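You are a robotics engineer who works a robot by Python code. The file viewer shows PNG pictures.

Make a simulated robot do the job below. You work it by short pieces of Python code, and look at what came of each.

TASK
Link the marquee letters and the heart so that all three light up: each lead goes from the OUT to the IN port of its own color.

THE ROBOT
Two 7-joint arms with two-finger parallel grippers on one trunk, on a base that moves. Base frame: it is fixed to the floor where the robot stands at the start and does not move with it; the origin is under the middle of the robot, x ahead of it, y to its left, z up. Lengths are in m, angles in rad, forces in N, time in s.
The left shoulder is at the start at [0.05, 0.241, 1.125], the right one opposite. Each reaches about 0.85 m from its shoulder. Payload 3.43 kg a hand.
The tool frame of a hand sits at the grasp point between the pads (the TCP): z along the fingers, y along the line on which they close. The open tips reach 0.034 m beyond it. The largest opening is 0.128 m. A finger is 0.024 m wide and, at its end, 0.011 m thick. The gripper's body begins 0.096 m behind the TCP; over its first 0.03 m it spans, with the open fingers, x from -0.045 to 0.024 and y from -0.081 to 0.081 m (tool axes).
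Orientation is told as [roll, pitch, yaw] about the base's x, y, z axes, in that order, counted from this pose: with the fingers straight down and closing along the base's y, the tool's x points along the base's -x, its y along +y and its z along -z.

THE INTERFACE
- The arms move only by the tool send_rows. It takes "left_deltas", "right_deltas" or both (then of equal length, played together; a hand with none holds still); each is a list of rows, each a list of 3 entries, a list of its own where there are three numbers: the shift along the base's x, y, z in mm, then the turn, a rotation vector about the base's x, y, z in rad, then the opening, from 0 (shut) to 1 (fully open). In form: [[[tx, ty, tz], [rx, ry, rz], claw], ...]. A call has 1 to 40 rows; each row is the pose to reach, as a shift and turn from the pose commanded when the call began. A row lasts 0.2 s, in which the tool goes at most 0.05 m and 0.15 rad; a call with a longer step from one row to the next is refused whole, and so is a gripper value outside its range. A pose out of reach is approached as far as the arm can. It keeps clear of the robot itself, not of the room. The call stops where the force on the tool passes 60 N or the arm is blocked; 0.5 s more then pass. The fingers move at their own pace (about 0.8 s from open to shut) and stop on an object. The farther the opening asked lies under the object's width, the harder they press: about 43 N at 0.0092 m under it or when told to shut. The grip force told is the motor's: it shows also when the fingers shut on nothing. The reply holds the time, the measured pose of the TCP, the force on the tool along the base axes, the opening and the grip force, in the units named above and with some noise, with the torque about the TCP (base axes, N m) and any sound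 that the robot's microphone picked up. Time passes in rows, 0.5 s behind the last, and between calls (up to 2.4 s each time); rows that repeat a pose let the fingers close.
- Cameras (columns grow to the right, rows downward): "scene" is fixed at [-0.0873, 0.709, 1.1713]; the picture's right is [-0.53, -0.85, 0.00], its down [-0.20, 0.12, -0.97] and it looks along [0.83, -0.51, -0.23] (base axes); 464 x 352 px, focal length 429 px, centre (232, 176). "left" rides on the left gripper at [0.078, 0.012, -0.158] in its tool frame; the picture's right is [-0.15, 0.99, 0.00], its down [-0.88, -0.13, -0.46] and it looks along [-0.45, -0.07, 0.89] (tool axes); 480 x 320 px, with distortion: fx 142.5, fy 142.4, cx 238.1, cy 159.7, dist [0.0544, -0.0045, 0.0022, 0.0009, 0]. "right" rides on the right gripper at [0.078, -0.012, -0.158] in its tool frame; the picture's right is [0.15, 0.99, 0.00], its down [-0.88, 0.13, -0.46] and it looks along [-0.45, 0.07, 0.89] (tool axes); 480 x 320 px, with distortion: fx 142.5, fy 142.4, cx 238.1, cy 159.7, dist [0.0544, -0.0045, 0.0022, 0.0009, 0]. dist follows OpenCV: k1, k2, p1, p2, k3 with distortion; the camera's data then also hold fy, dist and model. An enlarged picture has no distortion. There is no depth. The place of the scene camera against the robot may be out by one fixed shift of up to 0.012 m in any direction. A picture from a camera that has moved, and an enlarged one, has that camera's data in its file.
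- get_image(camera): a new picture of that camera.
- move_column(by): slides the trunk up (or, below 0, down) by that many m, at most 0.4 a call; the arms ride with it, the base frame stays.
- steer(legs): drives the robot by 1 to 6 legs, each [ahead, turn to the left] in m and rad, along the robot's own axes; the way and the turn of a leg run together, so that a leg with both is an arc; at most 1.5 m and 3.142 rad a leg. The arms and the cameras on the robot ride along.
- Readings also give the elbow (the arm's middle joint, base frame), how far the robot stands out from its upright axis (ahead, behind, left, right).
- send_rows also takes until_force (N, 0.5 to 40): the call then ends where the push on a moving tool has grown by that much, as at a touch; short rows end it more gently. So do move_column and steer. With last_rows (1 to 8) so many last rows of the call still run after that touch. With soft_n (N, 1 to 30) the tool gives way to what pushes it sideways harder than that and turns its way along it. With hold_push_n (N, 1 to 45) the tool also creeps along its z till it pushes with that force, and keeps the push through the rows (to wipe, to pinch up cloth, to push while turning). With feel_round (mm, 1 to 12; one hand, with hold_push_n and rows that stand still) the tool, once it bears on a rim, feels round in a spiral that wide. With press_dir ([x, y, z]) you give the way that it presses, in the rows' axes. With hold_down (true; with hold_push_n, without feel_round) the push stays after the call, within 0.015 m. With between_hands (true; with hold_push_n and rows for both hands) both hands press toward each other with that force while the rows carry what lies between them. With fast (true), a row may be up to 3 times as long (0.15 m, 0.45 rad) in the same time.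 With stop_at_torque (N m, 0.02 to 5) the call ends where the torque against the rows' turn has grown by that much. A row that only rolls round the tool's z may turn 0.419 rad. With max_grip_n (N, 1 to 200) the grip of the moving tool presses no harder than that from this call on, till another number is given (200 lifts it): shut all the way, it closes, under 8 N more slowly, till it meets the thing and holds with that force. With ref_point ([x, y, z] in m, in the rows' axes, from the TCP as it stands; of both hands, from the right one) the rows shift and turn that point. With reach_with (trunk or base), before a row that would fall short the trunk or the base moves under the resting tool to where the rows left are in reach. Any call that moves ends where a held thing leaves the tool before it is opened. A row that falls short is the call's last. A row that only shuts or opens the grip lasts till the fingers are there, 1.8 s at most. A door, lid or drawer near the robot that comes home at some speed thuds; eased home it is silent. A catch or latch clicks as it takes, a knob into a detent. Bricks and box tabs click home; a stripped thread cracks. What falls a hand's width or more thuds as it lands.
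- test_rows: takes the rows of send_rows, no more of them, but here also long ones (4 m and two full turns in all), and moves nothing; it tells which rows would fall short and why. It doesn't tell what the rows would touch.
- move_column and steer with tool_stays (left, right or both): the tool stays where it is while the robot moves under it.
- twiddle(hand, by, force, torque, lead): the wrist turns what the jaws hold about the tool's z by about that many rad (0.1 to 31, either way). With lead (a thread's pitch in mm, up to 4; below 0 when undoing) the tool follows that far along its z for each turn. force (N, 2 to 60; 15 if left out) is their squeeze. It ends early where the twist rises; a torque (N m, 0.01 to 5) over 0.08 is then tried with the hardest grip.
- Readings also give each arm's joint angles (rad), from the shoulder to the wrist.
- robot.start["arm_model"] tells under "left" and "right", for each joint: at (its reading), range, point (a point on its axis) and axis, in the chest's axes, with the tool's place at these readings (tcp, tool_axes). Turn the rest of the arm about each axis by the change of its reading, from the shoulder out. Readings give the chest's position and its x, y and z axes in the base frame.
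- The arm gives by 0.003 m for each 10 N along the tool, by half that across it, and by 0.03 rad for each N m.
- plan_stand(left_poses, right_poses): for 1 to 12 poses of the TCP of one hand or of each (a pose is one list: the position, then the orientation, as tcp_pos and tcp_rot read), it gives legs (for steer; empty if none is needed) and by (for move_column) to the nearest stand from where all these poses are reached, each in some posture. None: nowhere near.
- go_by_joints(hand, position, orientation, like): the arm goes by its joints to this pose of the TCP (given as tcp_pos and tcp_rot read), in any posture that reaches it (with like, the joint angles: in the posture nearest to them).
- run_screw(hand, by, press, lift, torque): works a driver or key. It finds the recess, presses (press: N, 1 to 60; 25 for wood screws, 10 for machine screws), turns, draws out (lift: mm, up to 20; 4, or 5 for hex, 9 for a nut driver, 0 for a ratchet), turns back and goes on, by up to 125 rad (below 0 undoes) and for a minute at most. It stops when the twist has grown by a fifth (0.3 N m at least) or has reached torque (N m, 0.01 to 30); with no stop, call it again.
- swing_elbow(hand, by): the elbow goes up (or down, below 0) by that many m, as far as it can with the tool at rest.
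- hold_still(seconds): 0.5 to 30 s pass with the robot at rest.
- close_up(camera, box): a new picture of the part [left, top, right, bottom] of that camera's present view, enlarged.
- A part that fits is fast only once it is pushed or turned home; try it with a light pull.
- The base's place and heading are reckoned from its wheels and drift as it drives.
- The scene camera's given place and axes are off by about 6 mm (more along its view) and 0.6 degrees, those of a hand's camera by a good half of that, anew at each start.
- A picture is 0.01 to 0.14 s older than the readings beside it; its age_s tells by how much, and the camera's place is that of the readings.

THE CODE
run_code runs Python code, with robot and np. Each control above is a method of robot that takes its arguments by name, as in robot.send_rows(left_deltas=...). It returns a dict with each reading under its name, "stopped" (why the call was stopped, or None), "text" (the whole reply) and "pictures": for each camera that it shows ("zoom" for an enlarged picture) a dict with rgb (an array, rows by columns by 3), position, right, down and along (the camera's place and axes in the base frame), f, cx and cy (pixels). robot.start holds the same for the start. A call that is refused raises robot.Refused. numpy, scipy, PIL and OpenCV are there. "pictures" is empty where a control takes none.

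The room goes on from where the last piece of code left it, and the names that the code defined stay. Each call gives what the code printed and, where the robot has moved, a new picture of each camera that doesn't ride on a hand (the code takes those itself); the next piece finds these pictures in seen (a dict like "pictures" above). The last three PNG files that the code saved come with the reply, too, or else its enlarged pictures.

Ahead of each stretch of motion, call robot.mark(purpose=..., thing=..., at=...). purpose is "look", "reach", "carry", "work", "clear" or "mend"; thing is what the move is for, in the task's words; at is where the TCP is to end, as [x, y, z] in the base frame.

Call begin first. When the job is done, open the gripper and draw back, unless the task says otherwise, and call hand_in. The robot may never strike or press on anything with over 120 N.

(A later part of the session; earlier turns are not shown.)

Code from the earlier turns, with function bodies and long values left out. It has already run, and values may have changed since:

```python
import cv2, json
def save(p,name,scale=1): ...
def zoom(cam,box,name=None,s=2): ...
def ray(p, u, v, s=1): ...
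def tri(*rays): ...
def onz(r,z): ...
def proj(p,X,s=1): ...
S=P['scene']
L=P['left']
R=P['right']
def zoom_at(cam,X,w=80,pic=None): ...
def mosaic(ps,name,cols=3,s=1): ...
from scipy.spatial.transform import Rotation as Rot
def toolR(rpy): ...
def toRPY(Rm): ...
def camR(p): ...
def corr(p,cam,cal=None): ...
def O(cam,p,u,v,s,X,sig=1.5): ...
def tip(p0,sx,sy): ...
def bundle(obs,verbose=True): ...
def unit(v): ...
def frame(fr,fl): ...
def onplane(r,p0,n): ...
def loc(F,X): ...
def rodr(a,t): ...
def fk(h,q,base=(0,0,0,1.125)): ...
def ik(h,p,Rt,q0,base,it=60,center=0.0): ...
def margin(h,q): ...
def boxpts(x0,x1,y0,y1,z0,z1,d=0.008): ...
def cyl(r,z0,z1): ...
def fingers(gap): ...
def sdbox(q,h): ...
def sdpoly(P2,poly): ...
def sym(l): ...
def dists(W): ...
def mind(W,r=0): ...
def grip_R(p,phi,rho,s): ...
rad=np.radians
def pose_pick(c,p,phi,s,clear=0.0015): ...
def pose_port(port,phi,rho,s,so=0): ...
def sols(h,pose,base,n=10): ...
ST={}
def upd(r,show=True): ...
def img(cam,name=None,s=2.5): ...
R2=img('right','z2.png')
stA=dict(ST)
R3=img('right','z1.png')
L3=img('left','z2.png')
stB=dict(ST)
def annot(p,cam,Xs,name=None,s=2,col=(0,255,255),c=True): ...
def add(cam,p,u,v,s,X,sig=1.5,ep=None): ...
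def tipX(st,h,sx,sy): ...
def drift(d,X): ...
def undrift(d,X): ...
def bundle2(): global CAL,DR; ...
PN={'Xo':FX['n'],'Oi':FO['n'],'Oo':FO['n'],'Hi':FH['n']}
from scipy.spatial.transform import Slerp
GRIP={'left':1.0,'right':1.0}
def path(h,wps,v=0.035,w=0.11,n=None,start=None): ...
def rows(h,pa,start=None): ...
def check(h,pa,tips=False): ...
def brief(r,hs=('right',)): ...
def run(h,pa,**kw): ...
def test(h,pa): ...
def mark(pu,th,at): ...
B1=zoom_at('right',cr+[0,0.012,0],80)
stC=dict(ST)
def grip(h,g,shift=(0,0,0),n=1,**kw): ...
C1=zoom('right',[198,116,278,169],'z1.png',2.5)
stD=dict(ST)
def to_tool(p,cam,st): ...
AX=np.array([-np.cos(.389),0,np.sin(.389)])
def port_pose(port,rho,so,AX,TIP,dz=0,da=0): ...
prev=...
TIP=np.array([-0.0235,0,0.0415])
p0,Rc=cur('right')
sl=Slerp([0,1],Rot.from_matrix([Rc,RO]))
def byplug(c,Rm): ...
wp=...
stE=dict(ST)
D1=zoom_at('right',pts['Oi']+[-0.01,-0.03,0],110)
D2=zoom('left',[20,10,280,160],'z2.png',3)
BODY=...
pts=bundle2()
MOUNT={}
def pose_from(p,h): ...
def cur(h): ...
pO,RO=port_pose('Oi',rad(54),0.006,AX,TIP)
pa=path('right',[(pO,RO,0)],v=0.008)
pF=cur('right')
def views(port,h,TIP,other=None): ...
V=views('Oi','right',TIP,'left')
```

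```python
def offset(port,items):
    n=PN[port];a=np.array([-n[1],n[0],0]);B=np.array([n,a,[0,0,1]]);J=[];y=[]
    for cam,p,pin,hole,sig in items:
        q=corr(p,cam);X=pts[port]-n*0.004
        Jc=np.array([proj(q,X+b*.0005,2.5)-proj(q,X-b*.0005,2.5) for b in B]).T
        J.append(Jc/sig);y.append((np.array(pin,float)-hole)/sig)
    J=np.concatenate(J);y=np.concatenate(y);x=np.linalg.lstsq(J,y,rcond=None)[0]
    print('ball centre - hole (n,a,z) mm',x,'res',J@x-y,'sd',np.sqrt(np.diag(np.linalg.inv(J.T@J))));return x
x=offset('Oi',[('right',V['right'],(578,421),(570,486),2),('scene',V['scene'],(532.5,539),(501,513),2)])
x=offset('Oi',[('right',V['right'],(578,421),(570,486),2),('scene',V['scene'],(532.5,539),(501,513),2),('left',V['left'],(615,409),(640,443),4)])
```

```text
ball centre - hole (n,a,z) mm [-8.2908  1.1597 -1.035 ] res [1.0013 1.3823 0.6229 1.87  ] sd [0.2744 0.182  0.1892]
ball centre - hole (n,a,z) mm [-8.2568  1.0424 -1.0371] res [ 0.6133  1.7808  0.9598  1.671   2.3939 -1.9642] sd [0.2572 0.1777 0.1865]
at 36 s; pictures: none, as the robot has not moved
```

```python
def push(h,port,steps,g=0,**kw):
    n=PN[port];a=np.array([-n[1],n[0],0]);B=np.array([n,a,[0,0,1]])
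    rs=[[[float(v) for v in np.array(s_,float)@B],[0,0,0],float(g)] for s_ in steps]
    r=upd(robot.send_rows(**{h+'_deltas':rs},**kw),False);GRIP[h]=g;brief(r,(h,));print('force n,a,z',B@np.array(r[h+'_ft_force']));return r
mark('work','red lead plug into the IN port of the O',pO+PN['Oi']*0.0155)
push('right','Oi',[(d,-1.0,1.0) for d in(2,4,6,8,10,12,13.5,15,16,16,16)],until_force=6)
V=views('Oi','right',TIP,'left')
```

```text
t 38.4 stopped: stopped in row 9 (right hand): the force on the tool changed by as much as was asked; the commanded pose now lies on the row's line, as far along as the tool got ["right joints allow a turn about the tool's z of: [1.92, -4.363]", "stopped in row 9 (right hand): the force on the tool changed by as much as was asked; the commanded pose now lies on the row's line, as far along as the tool got"]
right ('tcp_pos', [0.6307, 0.4983, 0.8571]) ('tcp_rot', [0.977, -0.22, 0.027]) ('ft_force', [0.1, -0.6, 0.3]) ('torque', [0.02, 0.01, 0.0]) ('finger_gap', 0.0113) ('grasp_force', 42.7) ('joint angles', [0.892, 0.019, -1.522, 1.518, 0.84, -0.571, 1.365]) ('elbow', [0.5645, 0.0046, 1.0009]) chest [0.2724, 0.2334, 1.1945]
force n,a,z [-0.1045 -0.5992  0.3   ]
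tip-port n,a,z mm [ 3.2 -0.1  0.7]
at 38 s; pictures: scene, z1.png, z2.png, z3.png
```

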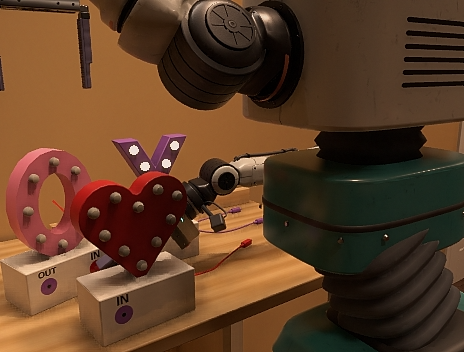

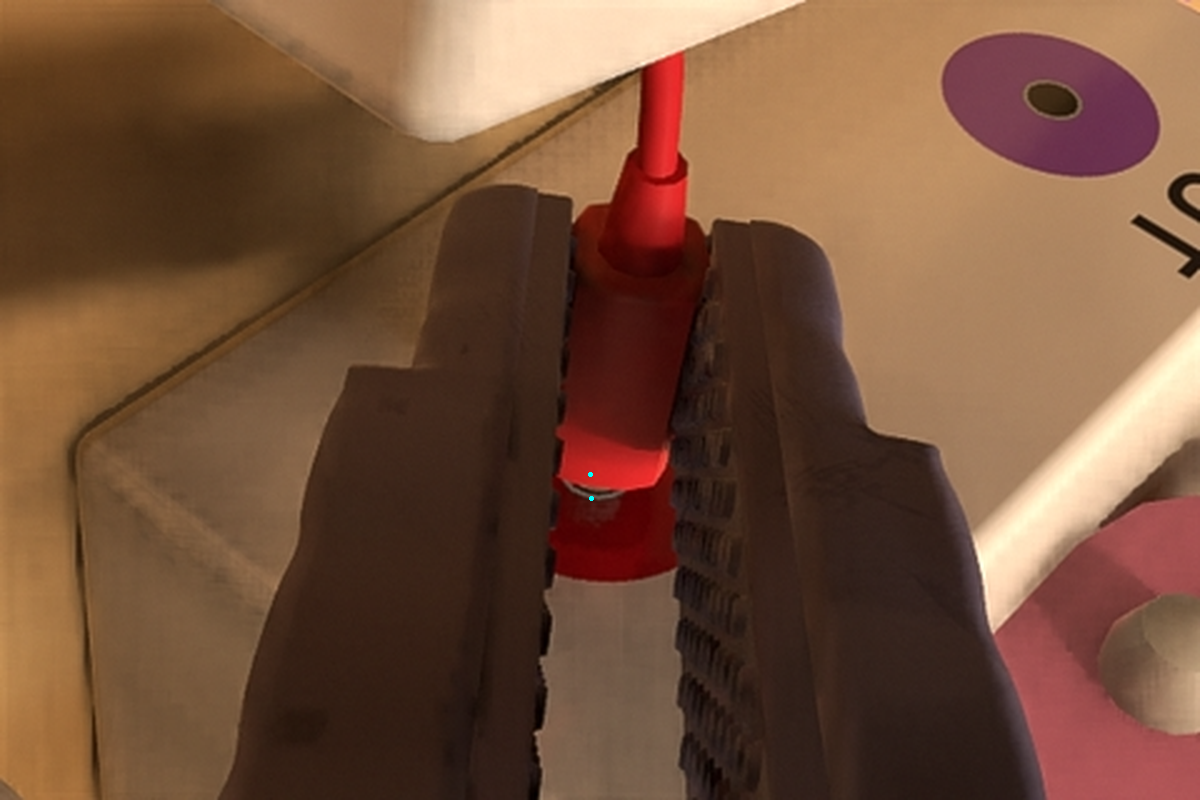

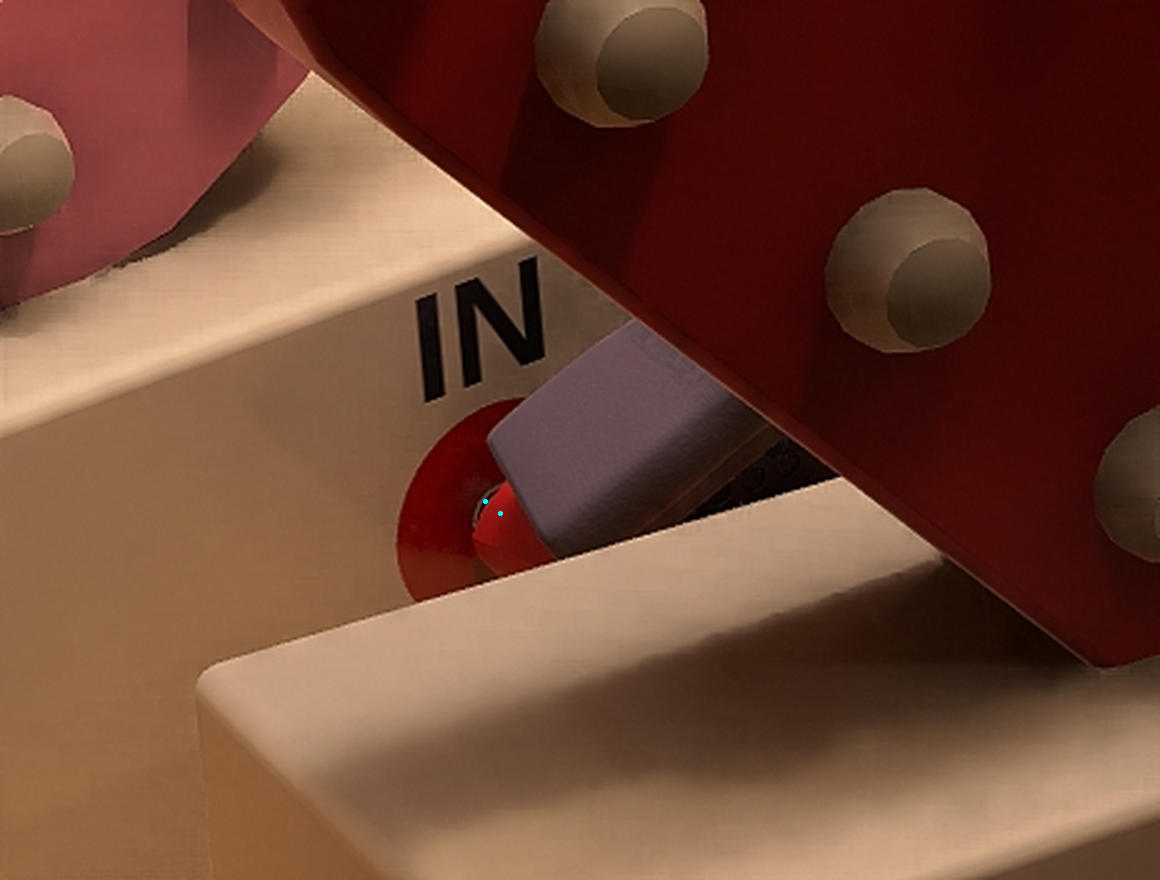

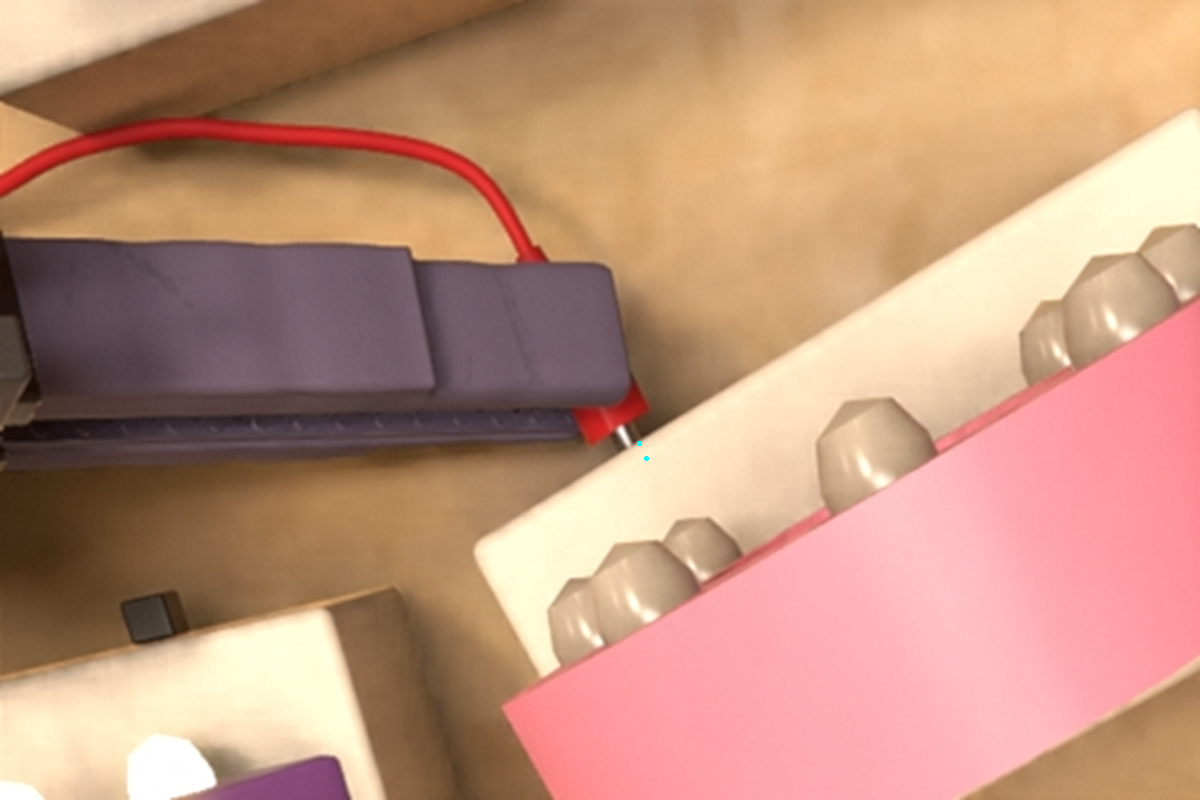

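```python
push('right','Oi',[(d,0,0) for d in(1.5,3,4.5,6,7,8,9,9,9)],until_force=18)
V=views('Oi','right',TIP,'left')
```

```text
t 40.3 stopped: None ["right joints allow a turn about the tool's z of: [2.094, -4.538]", 'heard: snap']
right ('tcp_pos', [0.6341, 0.5003, 0.8568]) ('tcp_rot', [0.983, -0.22, 0.022]) ('ft_force', [-6.8, -4.6, -0.2]) ('torque', [-0.06, 0.12, 0.13]) ('finger_gap', 0.0113) ('grasp_force', 42.6) ('joint angles', [0.897, 0.016, -1.524, 1.497, 0.867, -0.553, 1.344]) ('elbow', [0.564, 0.0064, 1.0023]) chest [0.2728, 0.2343, 1.1956]
force n,a,z [-7.9402 -2.0866 -0.2   ]
tip-port n,a,z mm [ 9.8 -0.9  0.5]
at 40 s; pictures: scene, z1.png, z2.png, z3.png
```

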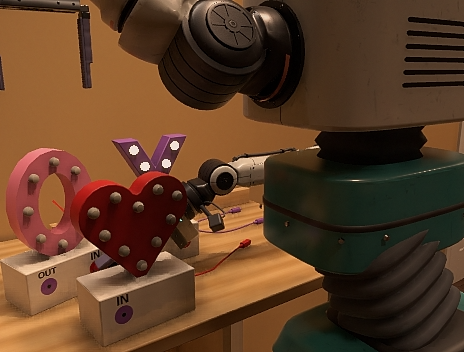

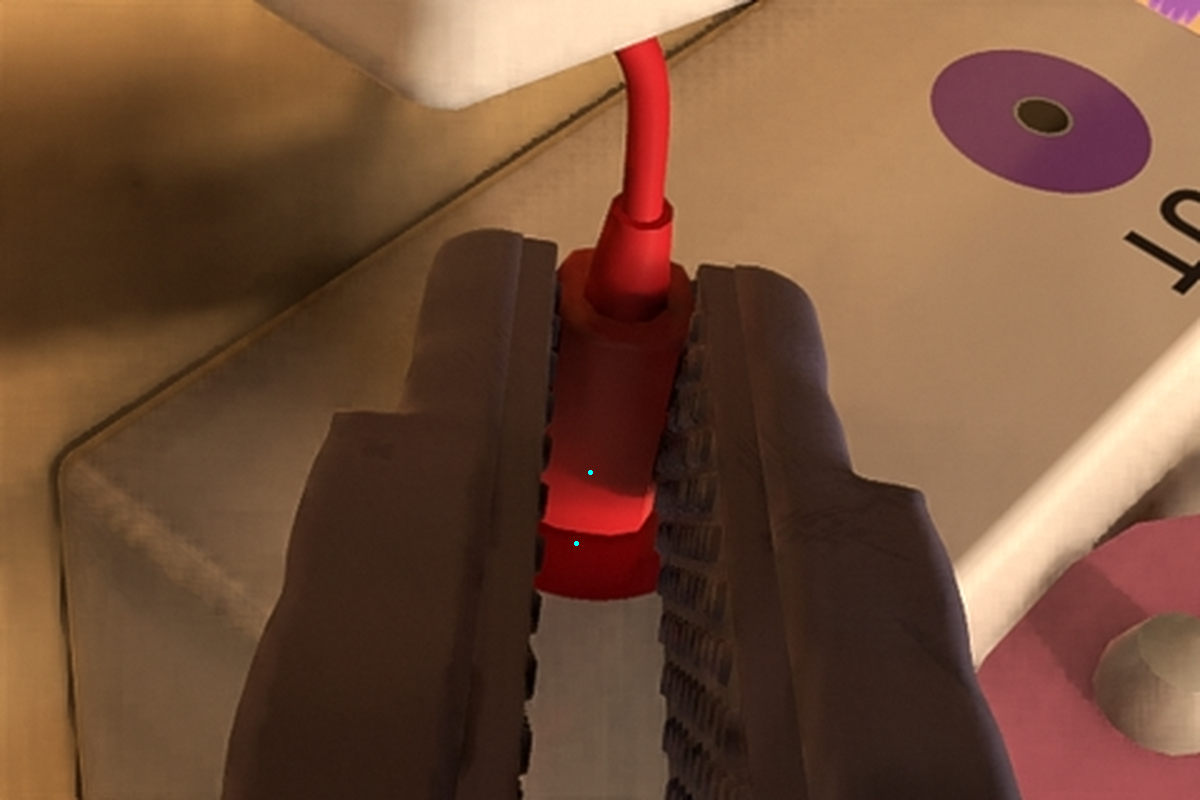

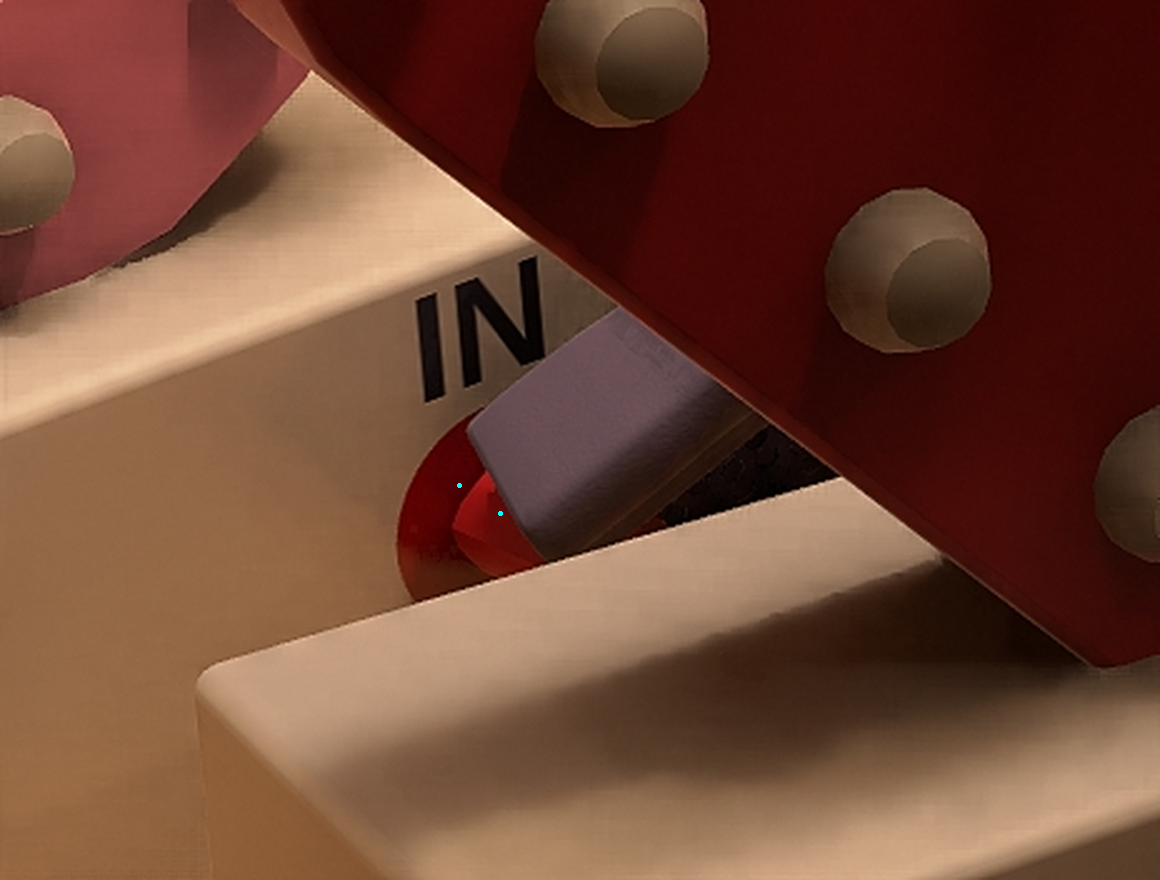

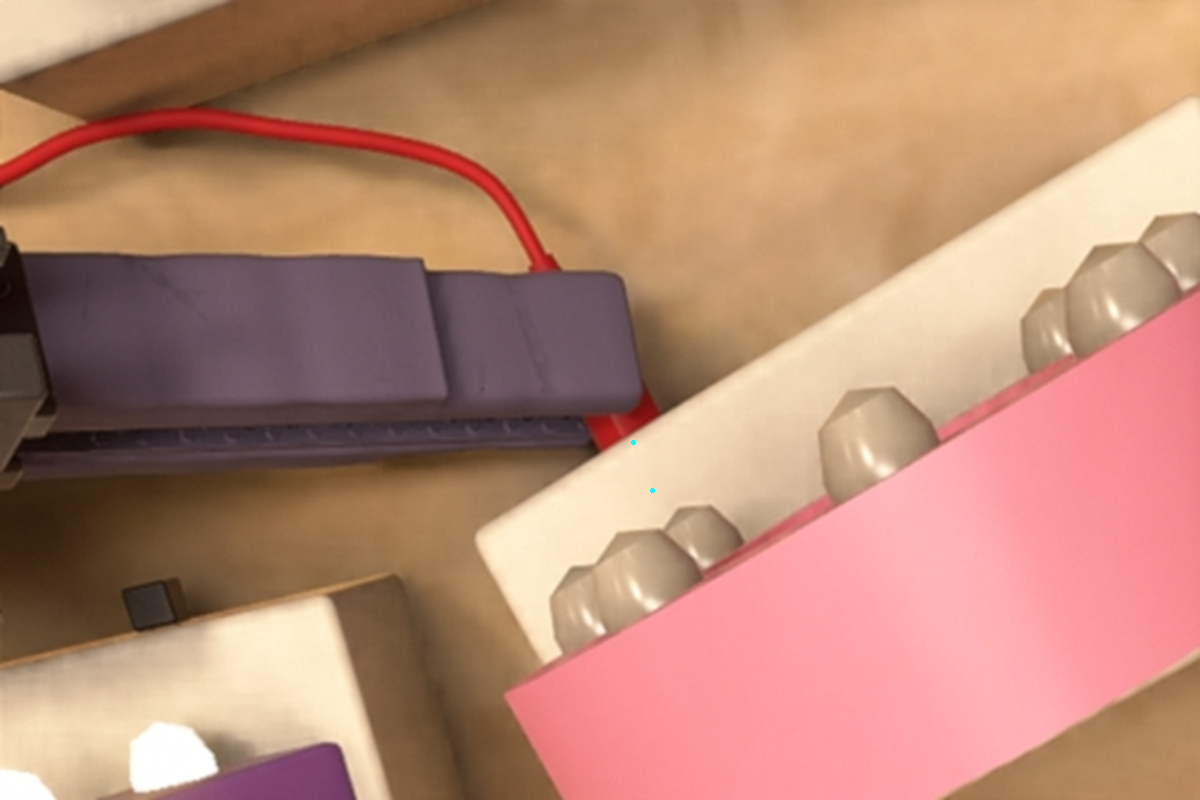

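```python
mark('work','light pull on the red plug in the O',cur('right')[0])
push('right','Oi',[(-2,-0.3,0),(-3.8,-0.5,0),(-3.8,-0.5,0),(-3.8,-0.5,0)])
V=views('Oi','right',TIP,'left')
E1=zoom_at('scene',[0.66,0.19,0.807],78,S);save(E1,'z2.png',2.5)
E2=zoom('left',[20,10,280,160],'z1.png',3)
```

```text
t 41.2 stopped: None ["right joints allow a turn about the tool's z of: [1.92, -4.363]"]
right ('tcp_pos', [0.6339, 0.5004, 0.8566]) ('tcp_rot', [0.985, -0.225, 0.018]) ('ft_force', [-1.8, 1.6, -0.6]) ('torque', [-0.03, 0.02, 0.1]) ('finger_gap', 0.0113) ('grasp_force', 43.2) ('joint angles', [0.888, 0.017, -1.518, 1.506, 0.843, -0.559, 1.356]) ('elbow', [0.5675, 0.0085, 1.0008]) chest [0.2746, 0.2352, 1.1965]
force n,a,z [-1.1681  2.1061 -0.6   ]
tip-port n,a,z mm [ 8.9 -0.1  1.2]
at 41 s; pictures: scene, z3.png, z2.png, z1.png
```

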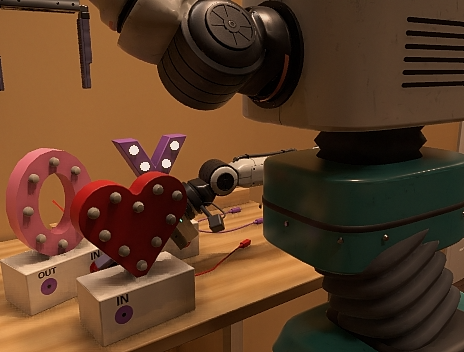

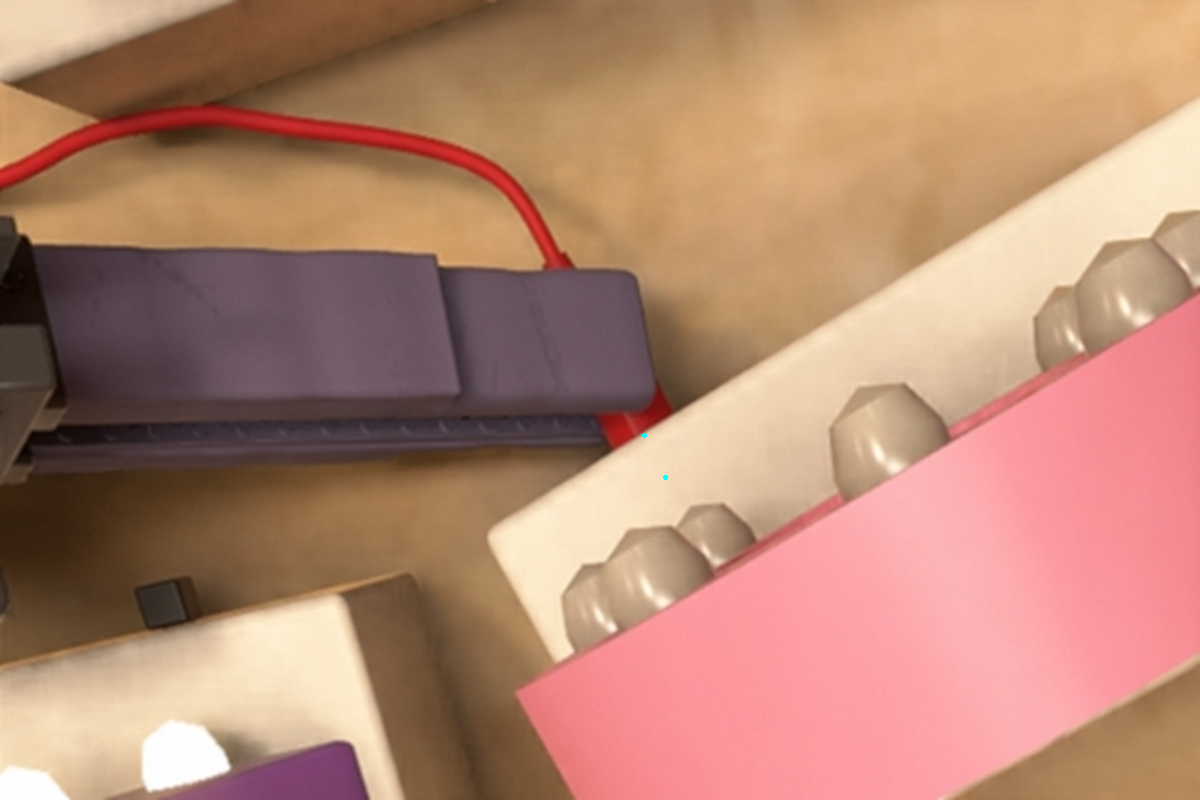

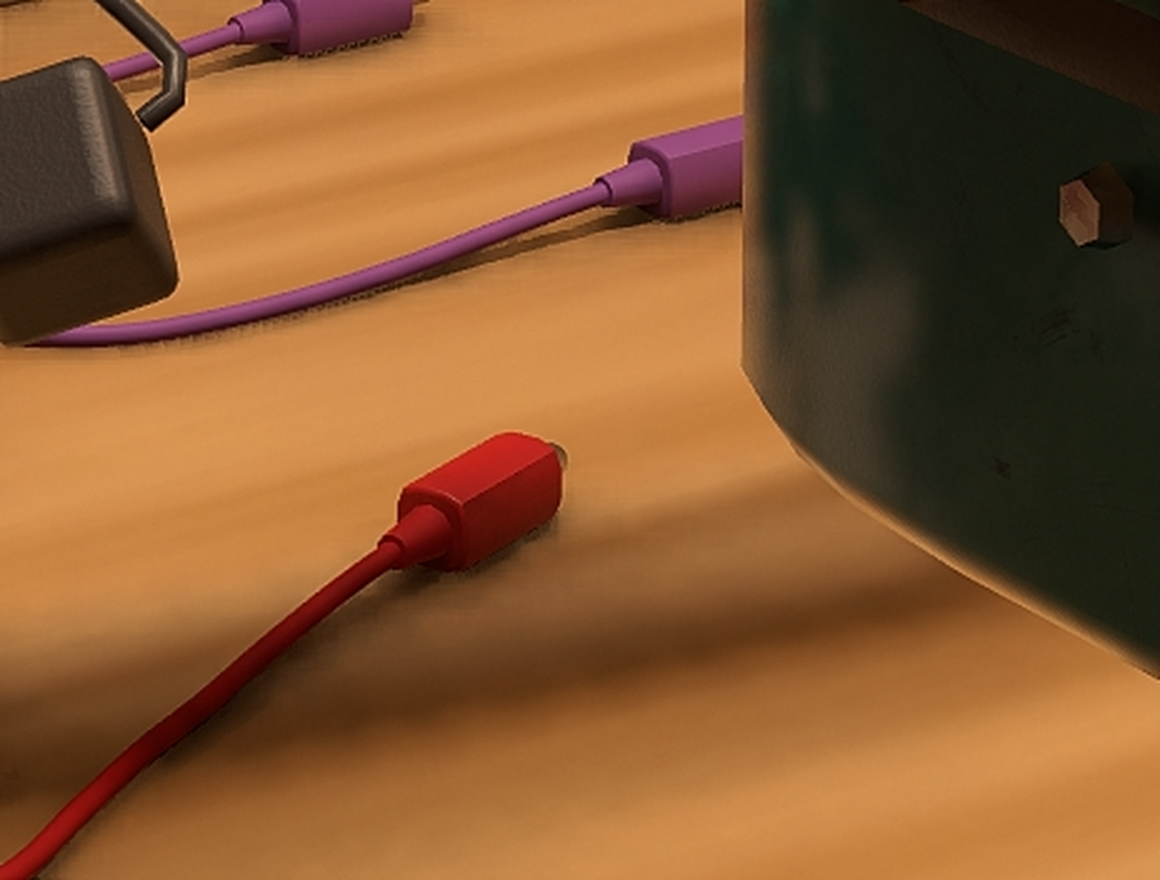

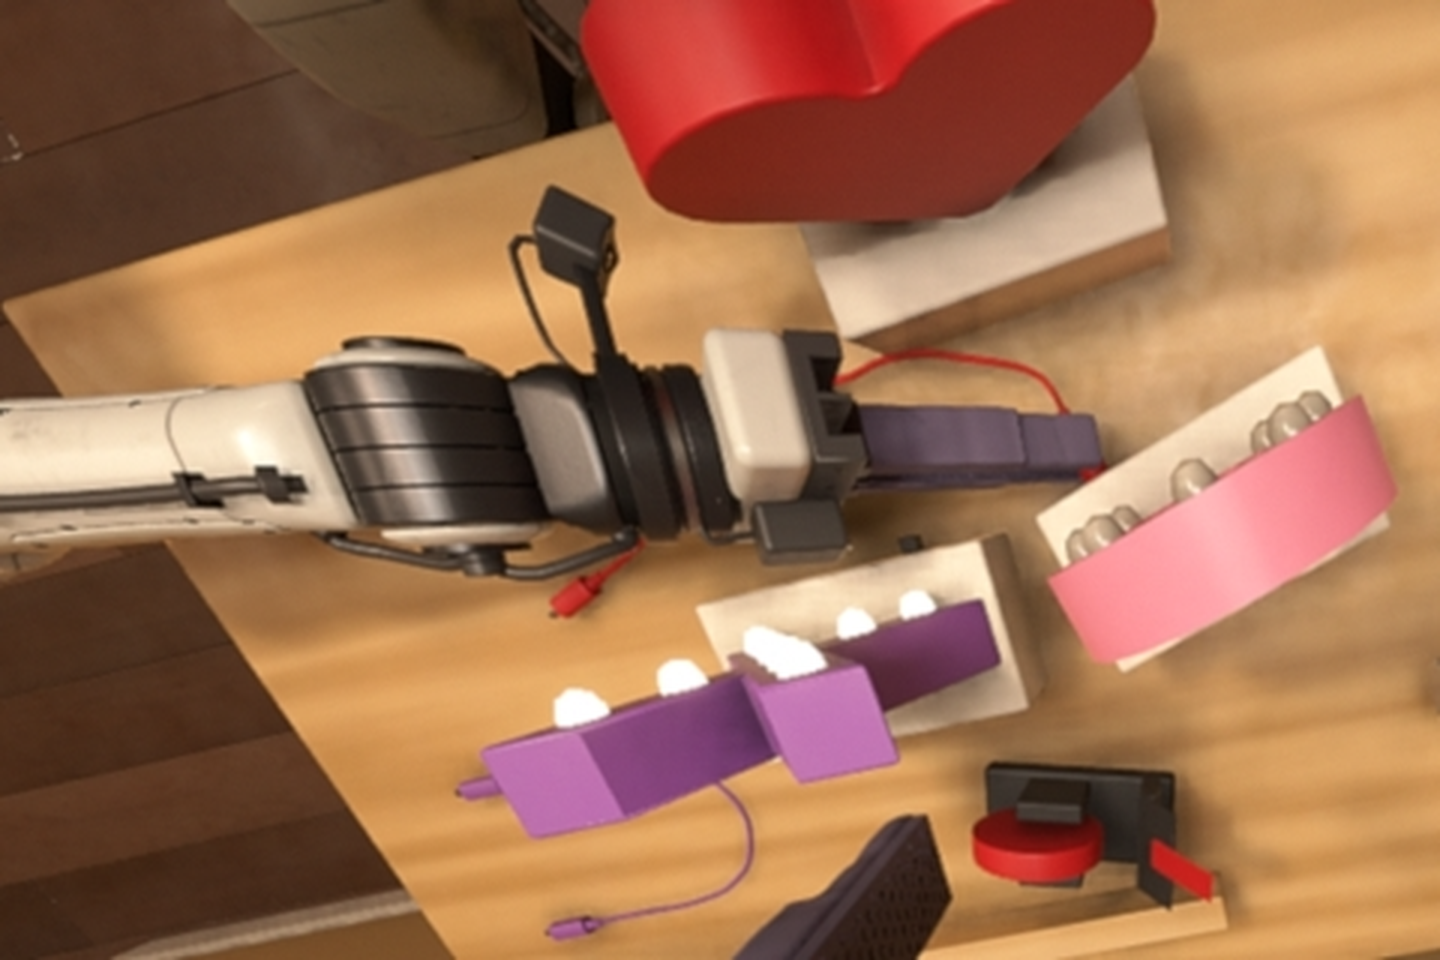

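```python
push('right','Oi',[(-2.2,0.4,-0.1)]*3)
V=views('Oi','right',TIP,'left')
tl=tri(ray(corr(E1,'scene'),392,552,2.5),ray(corr(E2,'left'),606,575,3));tp=tri(ray(corr(E1,'scene'),556,455,2.5),ray(corr(E2,'left'),549,616,3));print(tl,tp)
t2=onz(ray(corr(E1,'scene'),392,552,2.5),.8072);t1=onz(ray(corr(E1,'scene'),556,455,2.5),.8072);print(t2,t1,np.linalg.norm(t1-t2))
p2=unit(t1-t2);c2=t2+p2*0.023;print(np.degrees(np.arctan2(p2[1],p2[0])))
pk2,Rk2=pose_pick(c2,p2,rad(22),1,0.0006)
p0,Rc=cur('right');sl=Slerp([0,1],Rot.from_matrix([Rc,Rk2]))
g1=0.022/0.128
GRIP['right']=g1
wp=[(p0-Rc[:,2]*0.025,Rc,g1),(p0+[-.012,-.13,.06],Rc,g1),([.635,.27,.93],sl(.35).as_matrix(),.25),(pk2+[-.005,0,0.08],sl(.85).as_matrix(),.29),(pk2+[0,0,0.03],Rk2,.29)]
pa=path('right',wp,v=0.03);print(check('right',pa));test('right',pa)
```

```text
t 41.9 stopped: None ["right joints allow a turn about the tool's z of: [1.92, -4.363]"]
right ('tcp_pos', [0.6338, 0.5005, 0.8566]) ('tcp_rot', [0.985, -0.226, 0.016]) ('ft_force', [0.2, 3.9, -1.2]) ('torque', [0.0, 0.01, 0.06]) ('finger_gap', 0.0113) ('grasp_force', 43.3) ('joint angles', [0.885, 0.017, -1.517, 1.508, 0.834, -0.56, 1.36]) ('elbow', [0.5637, 0.0069, 0.9953]) chest [0.2747, 0.2353, 1.1965]
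force n,a,z [ 1.4811  3.6133 -1.2   ]
tip-port n,a,z mm [7.9 0.1 0.4]
(array([0.6599, 0.2244, 0.805 ]), array([0.0014, 0.0014])) (array([0.6774, 0.1815, 0.8061]), array([0.0003, 0.0003]))
[0.6567 0.2251 0.8072] [0.6748 0.1835 0.8072] 0.045360362133644194
-66.42418224273537
right rows 23 min clearance (0.0093, 'Xs') at row 22 end (0.0093, 'Xs')
[(0.0178, 'sw'), (0.0171, 'sw'), (0.0275, 'Hs'), (0.0354, 'Xs'), (0.0405, 'Xs'), (0.0495, 'Xs'), (0.0542, 'Xb'), (0.0584, 'Xb'), (0.0589, 'Xs'), (0.0548, 'Xs'), (0.0532, 'Xs'), (0.0539, 'Xs'), (0.0568, 'Xs'), (0.0614, 'Xs'), (0.0654, 'Xs'), (0.0673, 'Xs'), (0.0636, 'Xs'), (0.0553, 'Xs'), (0.0453, 'Xs'), (0.0349, 'Xs'), (0.0233, 'Xs'), (0.0142, 'Xs'), (0.0093, 'Xs')]
every row is in reach
at 42 s; pictures: scene, z1.png, z2.png, z3.png
```

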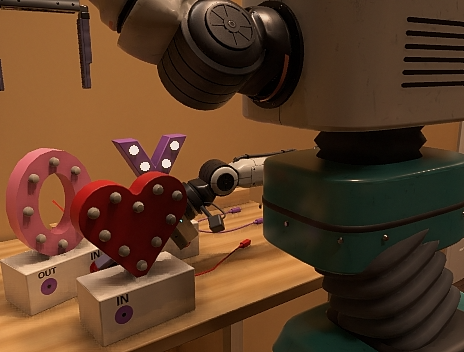

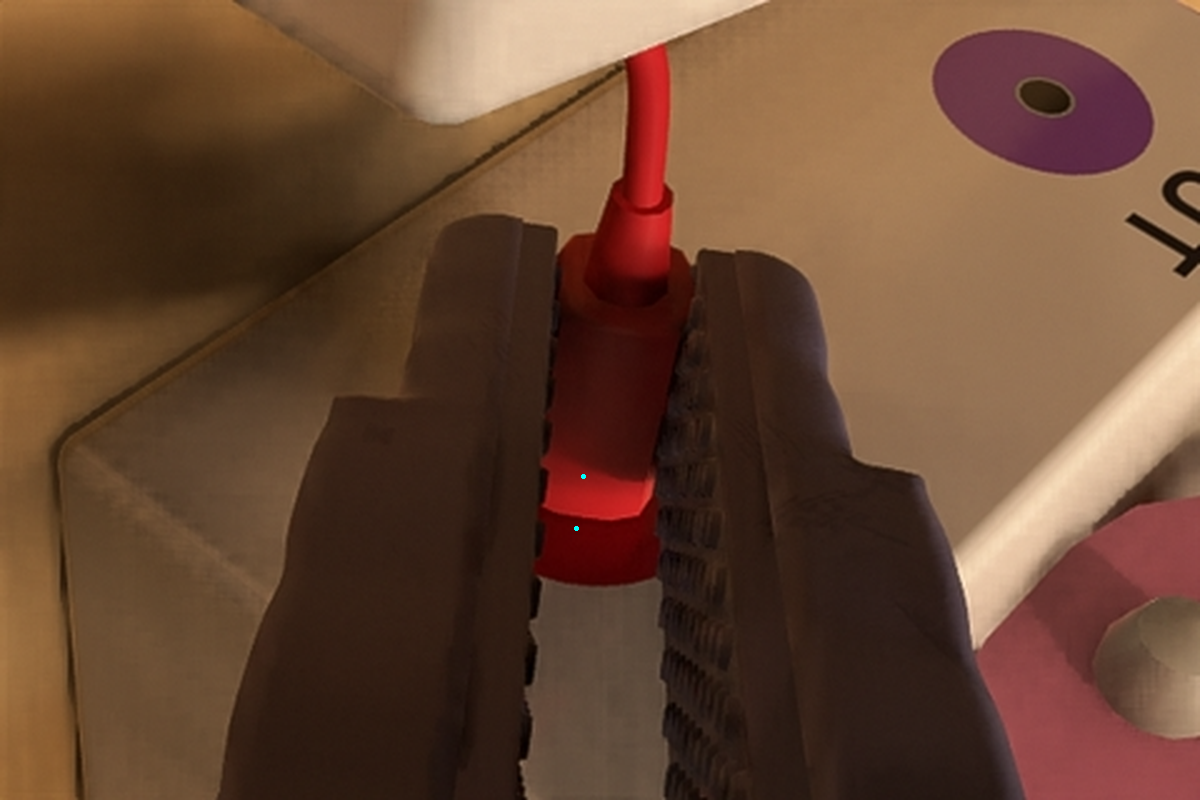

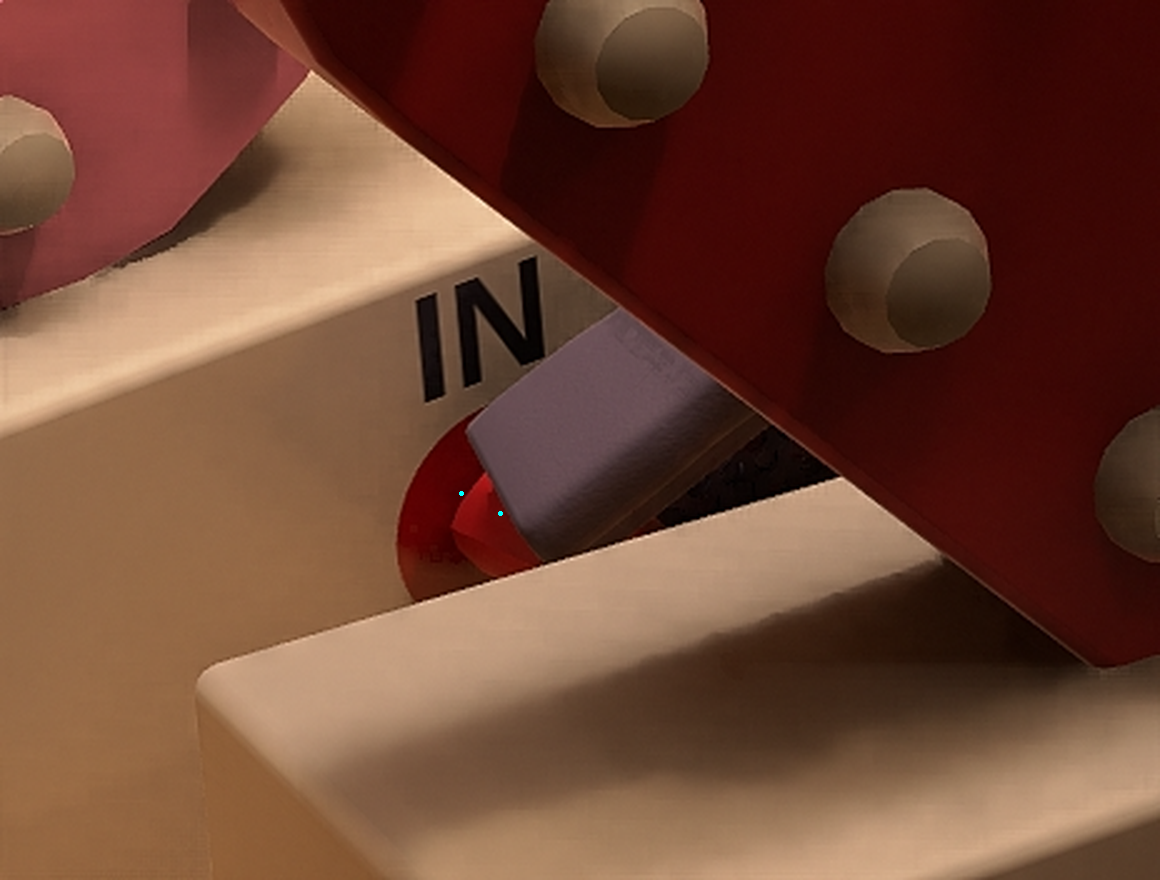

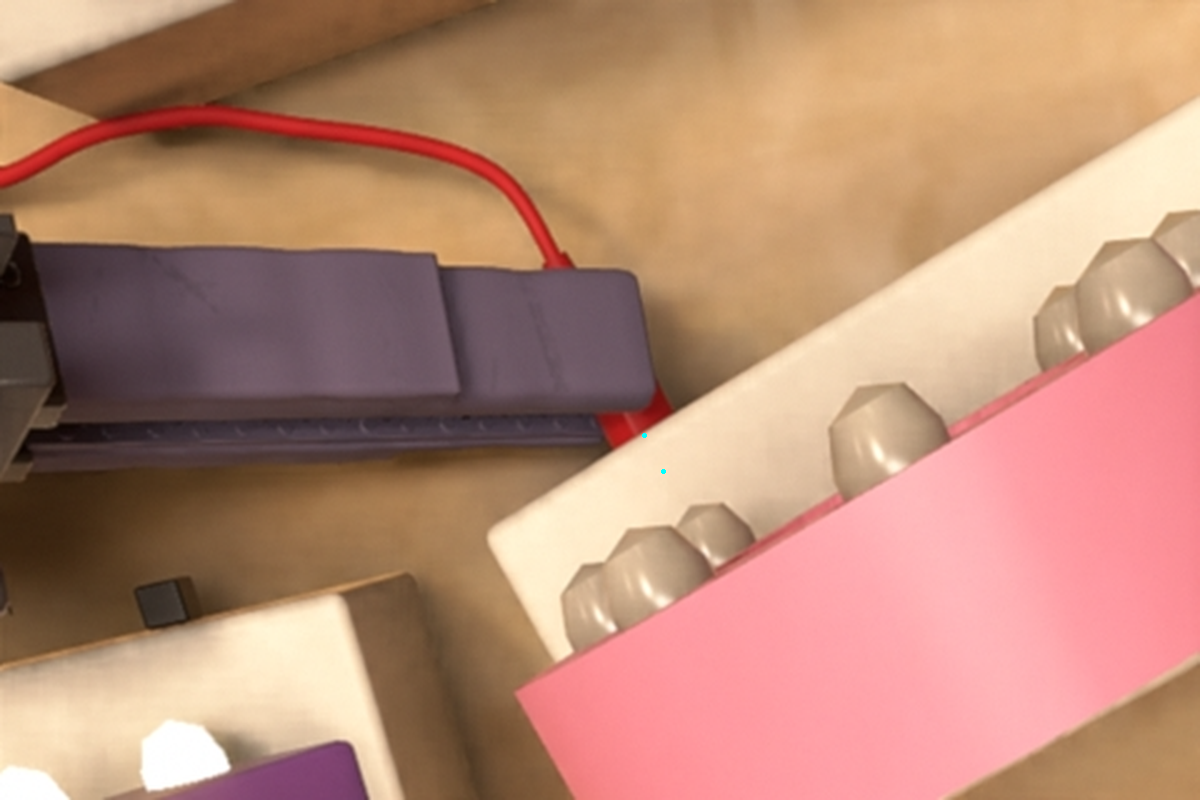

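```python
def inhand(phi,s=1):
    ax=np.array([-s*np.cos(phi),0,np.sin(phi)]);up=np.array([-s*np.sin(phi),0,-np.cos(phi)])
    return ax,np.array([0,0,.034])+up*(0.0066-0.012*np.sin(phi))+ax*0.024
print(inhand(.389))
for phi in(12,15,18):
    pk2,Rk2=pose_pick(c2,p2,rad(phi),1,0.0006);o=[mind(BODY@Rk2.T+pk2+[0,0,dz]) for dz in(0,.03,.06)]
    for rho in(0,15,25,35,45):
        p,Rt=port_pose('Xo',rad(rho),-0.0095,*inhand(rad(phi)));o.append((rho,mind(BODY@Rt.T+p)))
    print(phi,o)
```

```text
(array([-0.9253,  0.    ,  0.3793]), array([-0.023 ,  0.    ,  0.0412]))
12 [(0.0303, 'Xs'), (0.0303, 'Xs'), (0.0303, 'Xs'), (0, (0.0151, 'Xs')), (15, (0.0151, 'Xs')), (25, (0.0181, 'Xs')), (35, (0.0349, 'Xs')), (45, (0.0386, 'Xs'))]
15 [(0.022, 'Xs'), (0.022, 'Xs'), (0.022, 'Xs'), (0, (0.0223, 'Xs')), (15, (0.0223, 'Xs')), (25, (0.0246, 'Xs')), (35, (0.0392, 'Xs')), (45, (0.0451, 'Xs'))]
18 [(0.0146, 'Xs'), (0.0146, 'Xs'), (0.0146, 'Xs'), (0, (0.0295, 'Xs')), (15, (0.0295, 'Xs')), (25, (0.0314, 'Xs')), (35, (0.0441, 'Xs')), (45, (0.0517, 'Xs'))]
at 42 s; pictures: none, as the robot has not moved
```

```python
c2=c2+[0.0015,-0.0007,0]
pk2,Rk2=pose_pick(c2,p2,rad(15),1,0.0006)
p0,Rc=cur('right');sl=Slerp([0,1],Rot.from_matrix([Rc,Rk2]))
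mark('clear','red plug in the O',p0+[-.012,-.13,.06])
grip('right',g1,(0.3,1.5,-0.3),2)
p0,Rc=cur('right')
wp=[(p0-Rc[:,2]*0.025,Rc,g1),(p0+[-.012,-.13,.06],Rc,g1),([.635,.27,.93],sl(.35).as_matrix(),.25),(pk2+[-.005,0,0.075],sl(.85).as_matrix(),.29),(pk2+[0,0,0.03],Rk2,.29)]
pa=path('right',wp,v=0.03);check('right',pa)
assert ST['right_finger_gap']>0.018
mark('reach','other plug of the red lead',pk2)
run('right',pa)
stG=dict(ST)
F1=zoom_at('right',c2+p2*0.012,80);annot(F1,'right',[c2-p2*.023,c2+p2*.023],'z1.png',2.5)
F2=zoom_at('scene',c2+[0,0,0.02],78,S);p0,Rc=cur('right')
annot(F2,'scene',[c2-p2*.023,c2+p2*.023]+[p0+Rc@[a*.0118,b*(ST['right_finger_gap']/2+.0009),.034] for a in(1,-1) for b in(1,-1)],'z2.png',2.5);
zoom('left',[20,10,280,160],'z3.png',2.5);print(p0,pk2)
```

```text
t 42.9 stopped: None ["right joints allow a turn about the tool's z of: [1.92, -4.363]"]
right ('tcp_pos', [0.6342, 0.5015, 0.8578]) ('tcp_rot', [0.981, -0.224, 0.017]) ('ft_force', [-0.2, -0.5, -0.4]) ('torque', [-0.02, -0.02, 0.03]) ('finger_gap', 0.0216) ('grasp_force', 0.1) ('joint angles', [0.887, 0.014, -1.517, 1.506, 0.838, -0.565, 1.36]) ('elbow', [0.5614, 0.0077, 1.0002]) chest [0.2746, 0.235, 1.1965]
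right rows 23 min clearance (0.0178, 'sw') at row 1 end (0.0227, 'Xs')
t 47.9 stopped: None ["right joints allow a turn about the tool's z of: [0.349, -5.76]"]
right ('tcp_pos', [0.664, 0.2098, 0.8661]) ('tcp_rot', [-0.002, -0.263, -1.163]) ('ft_force', [0.2, 0.6, 0.3]) ('torque', [-0.02, 0.0, -0.01]) ('finger_gap', 0.0359) ('grasp_force', 0.1) ('joint angles', [1.203, 0.143, -1.506, 1.709, 1.098, -1.866, 2.681]) ('elbow', [0.6096, -0.0325, 1.0843]) chest [0.2734, 0.2352, 1.1948]
[0.6635 0.2096 0.8658] [0.6639 0.2114 0.8368]
at 48 s; pictures: scene, z1.png, z2.png, z3.png
```

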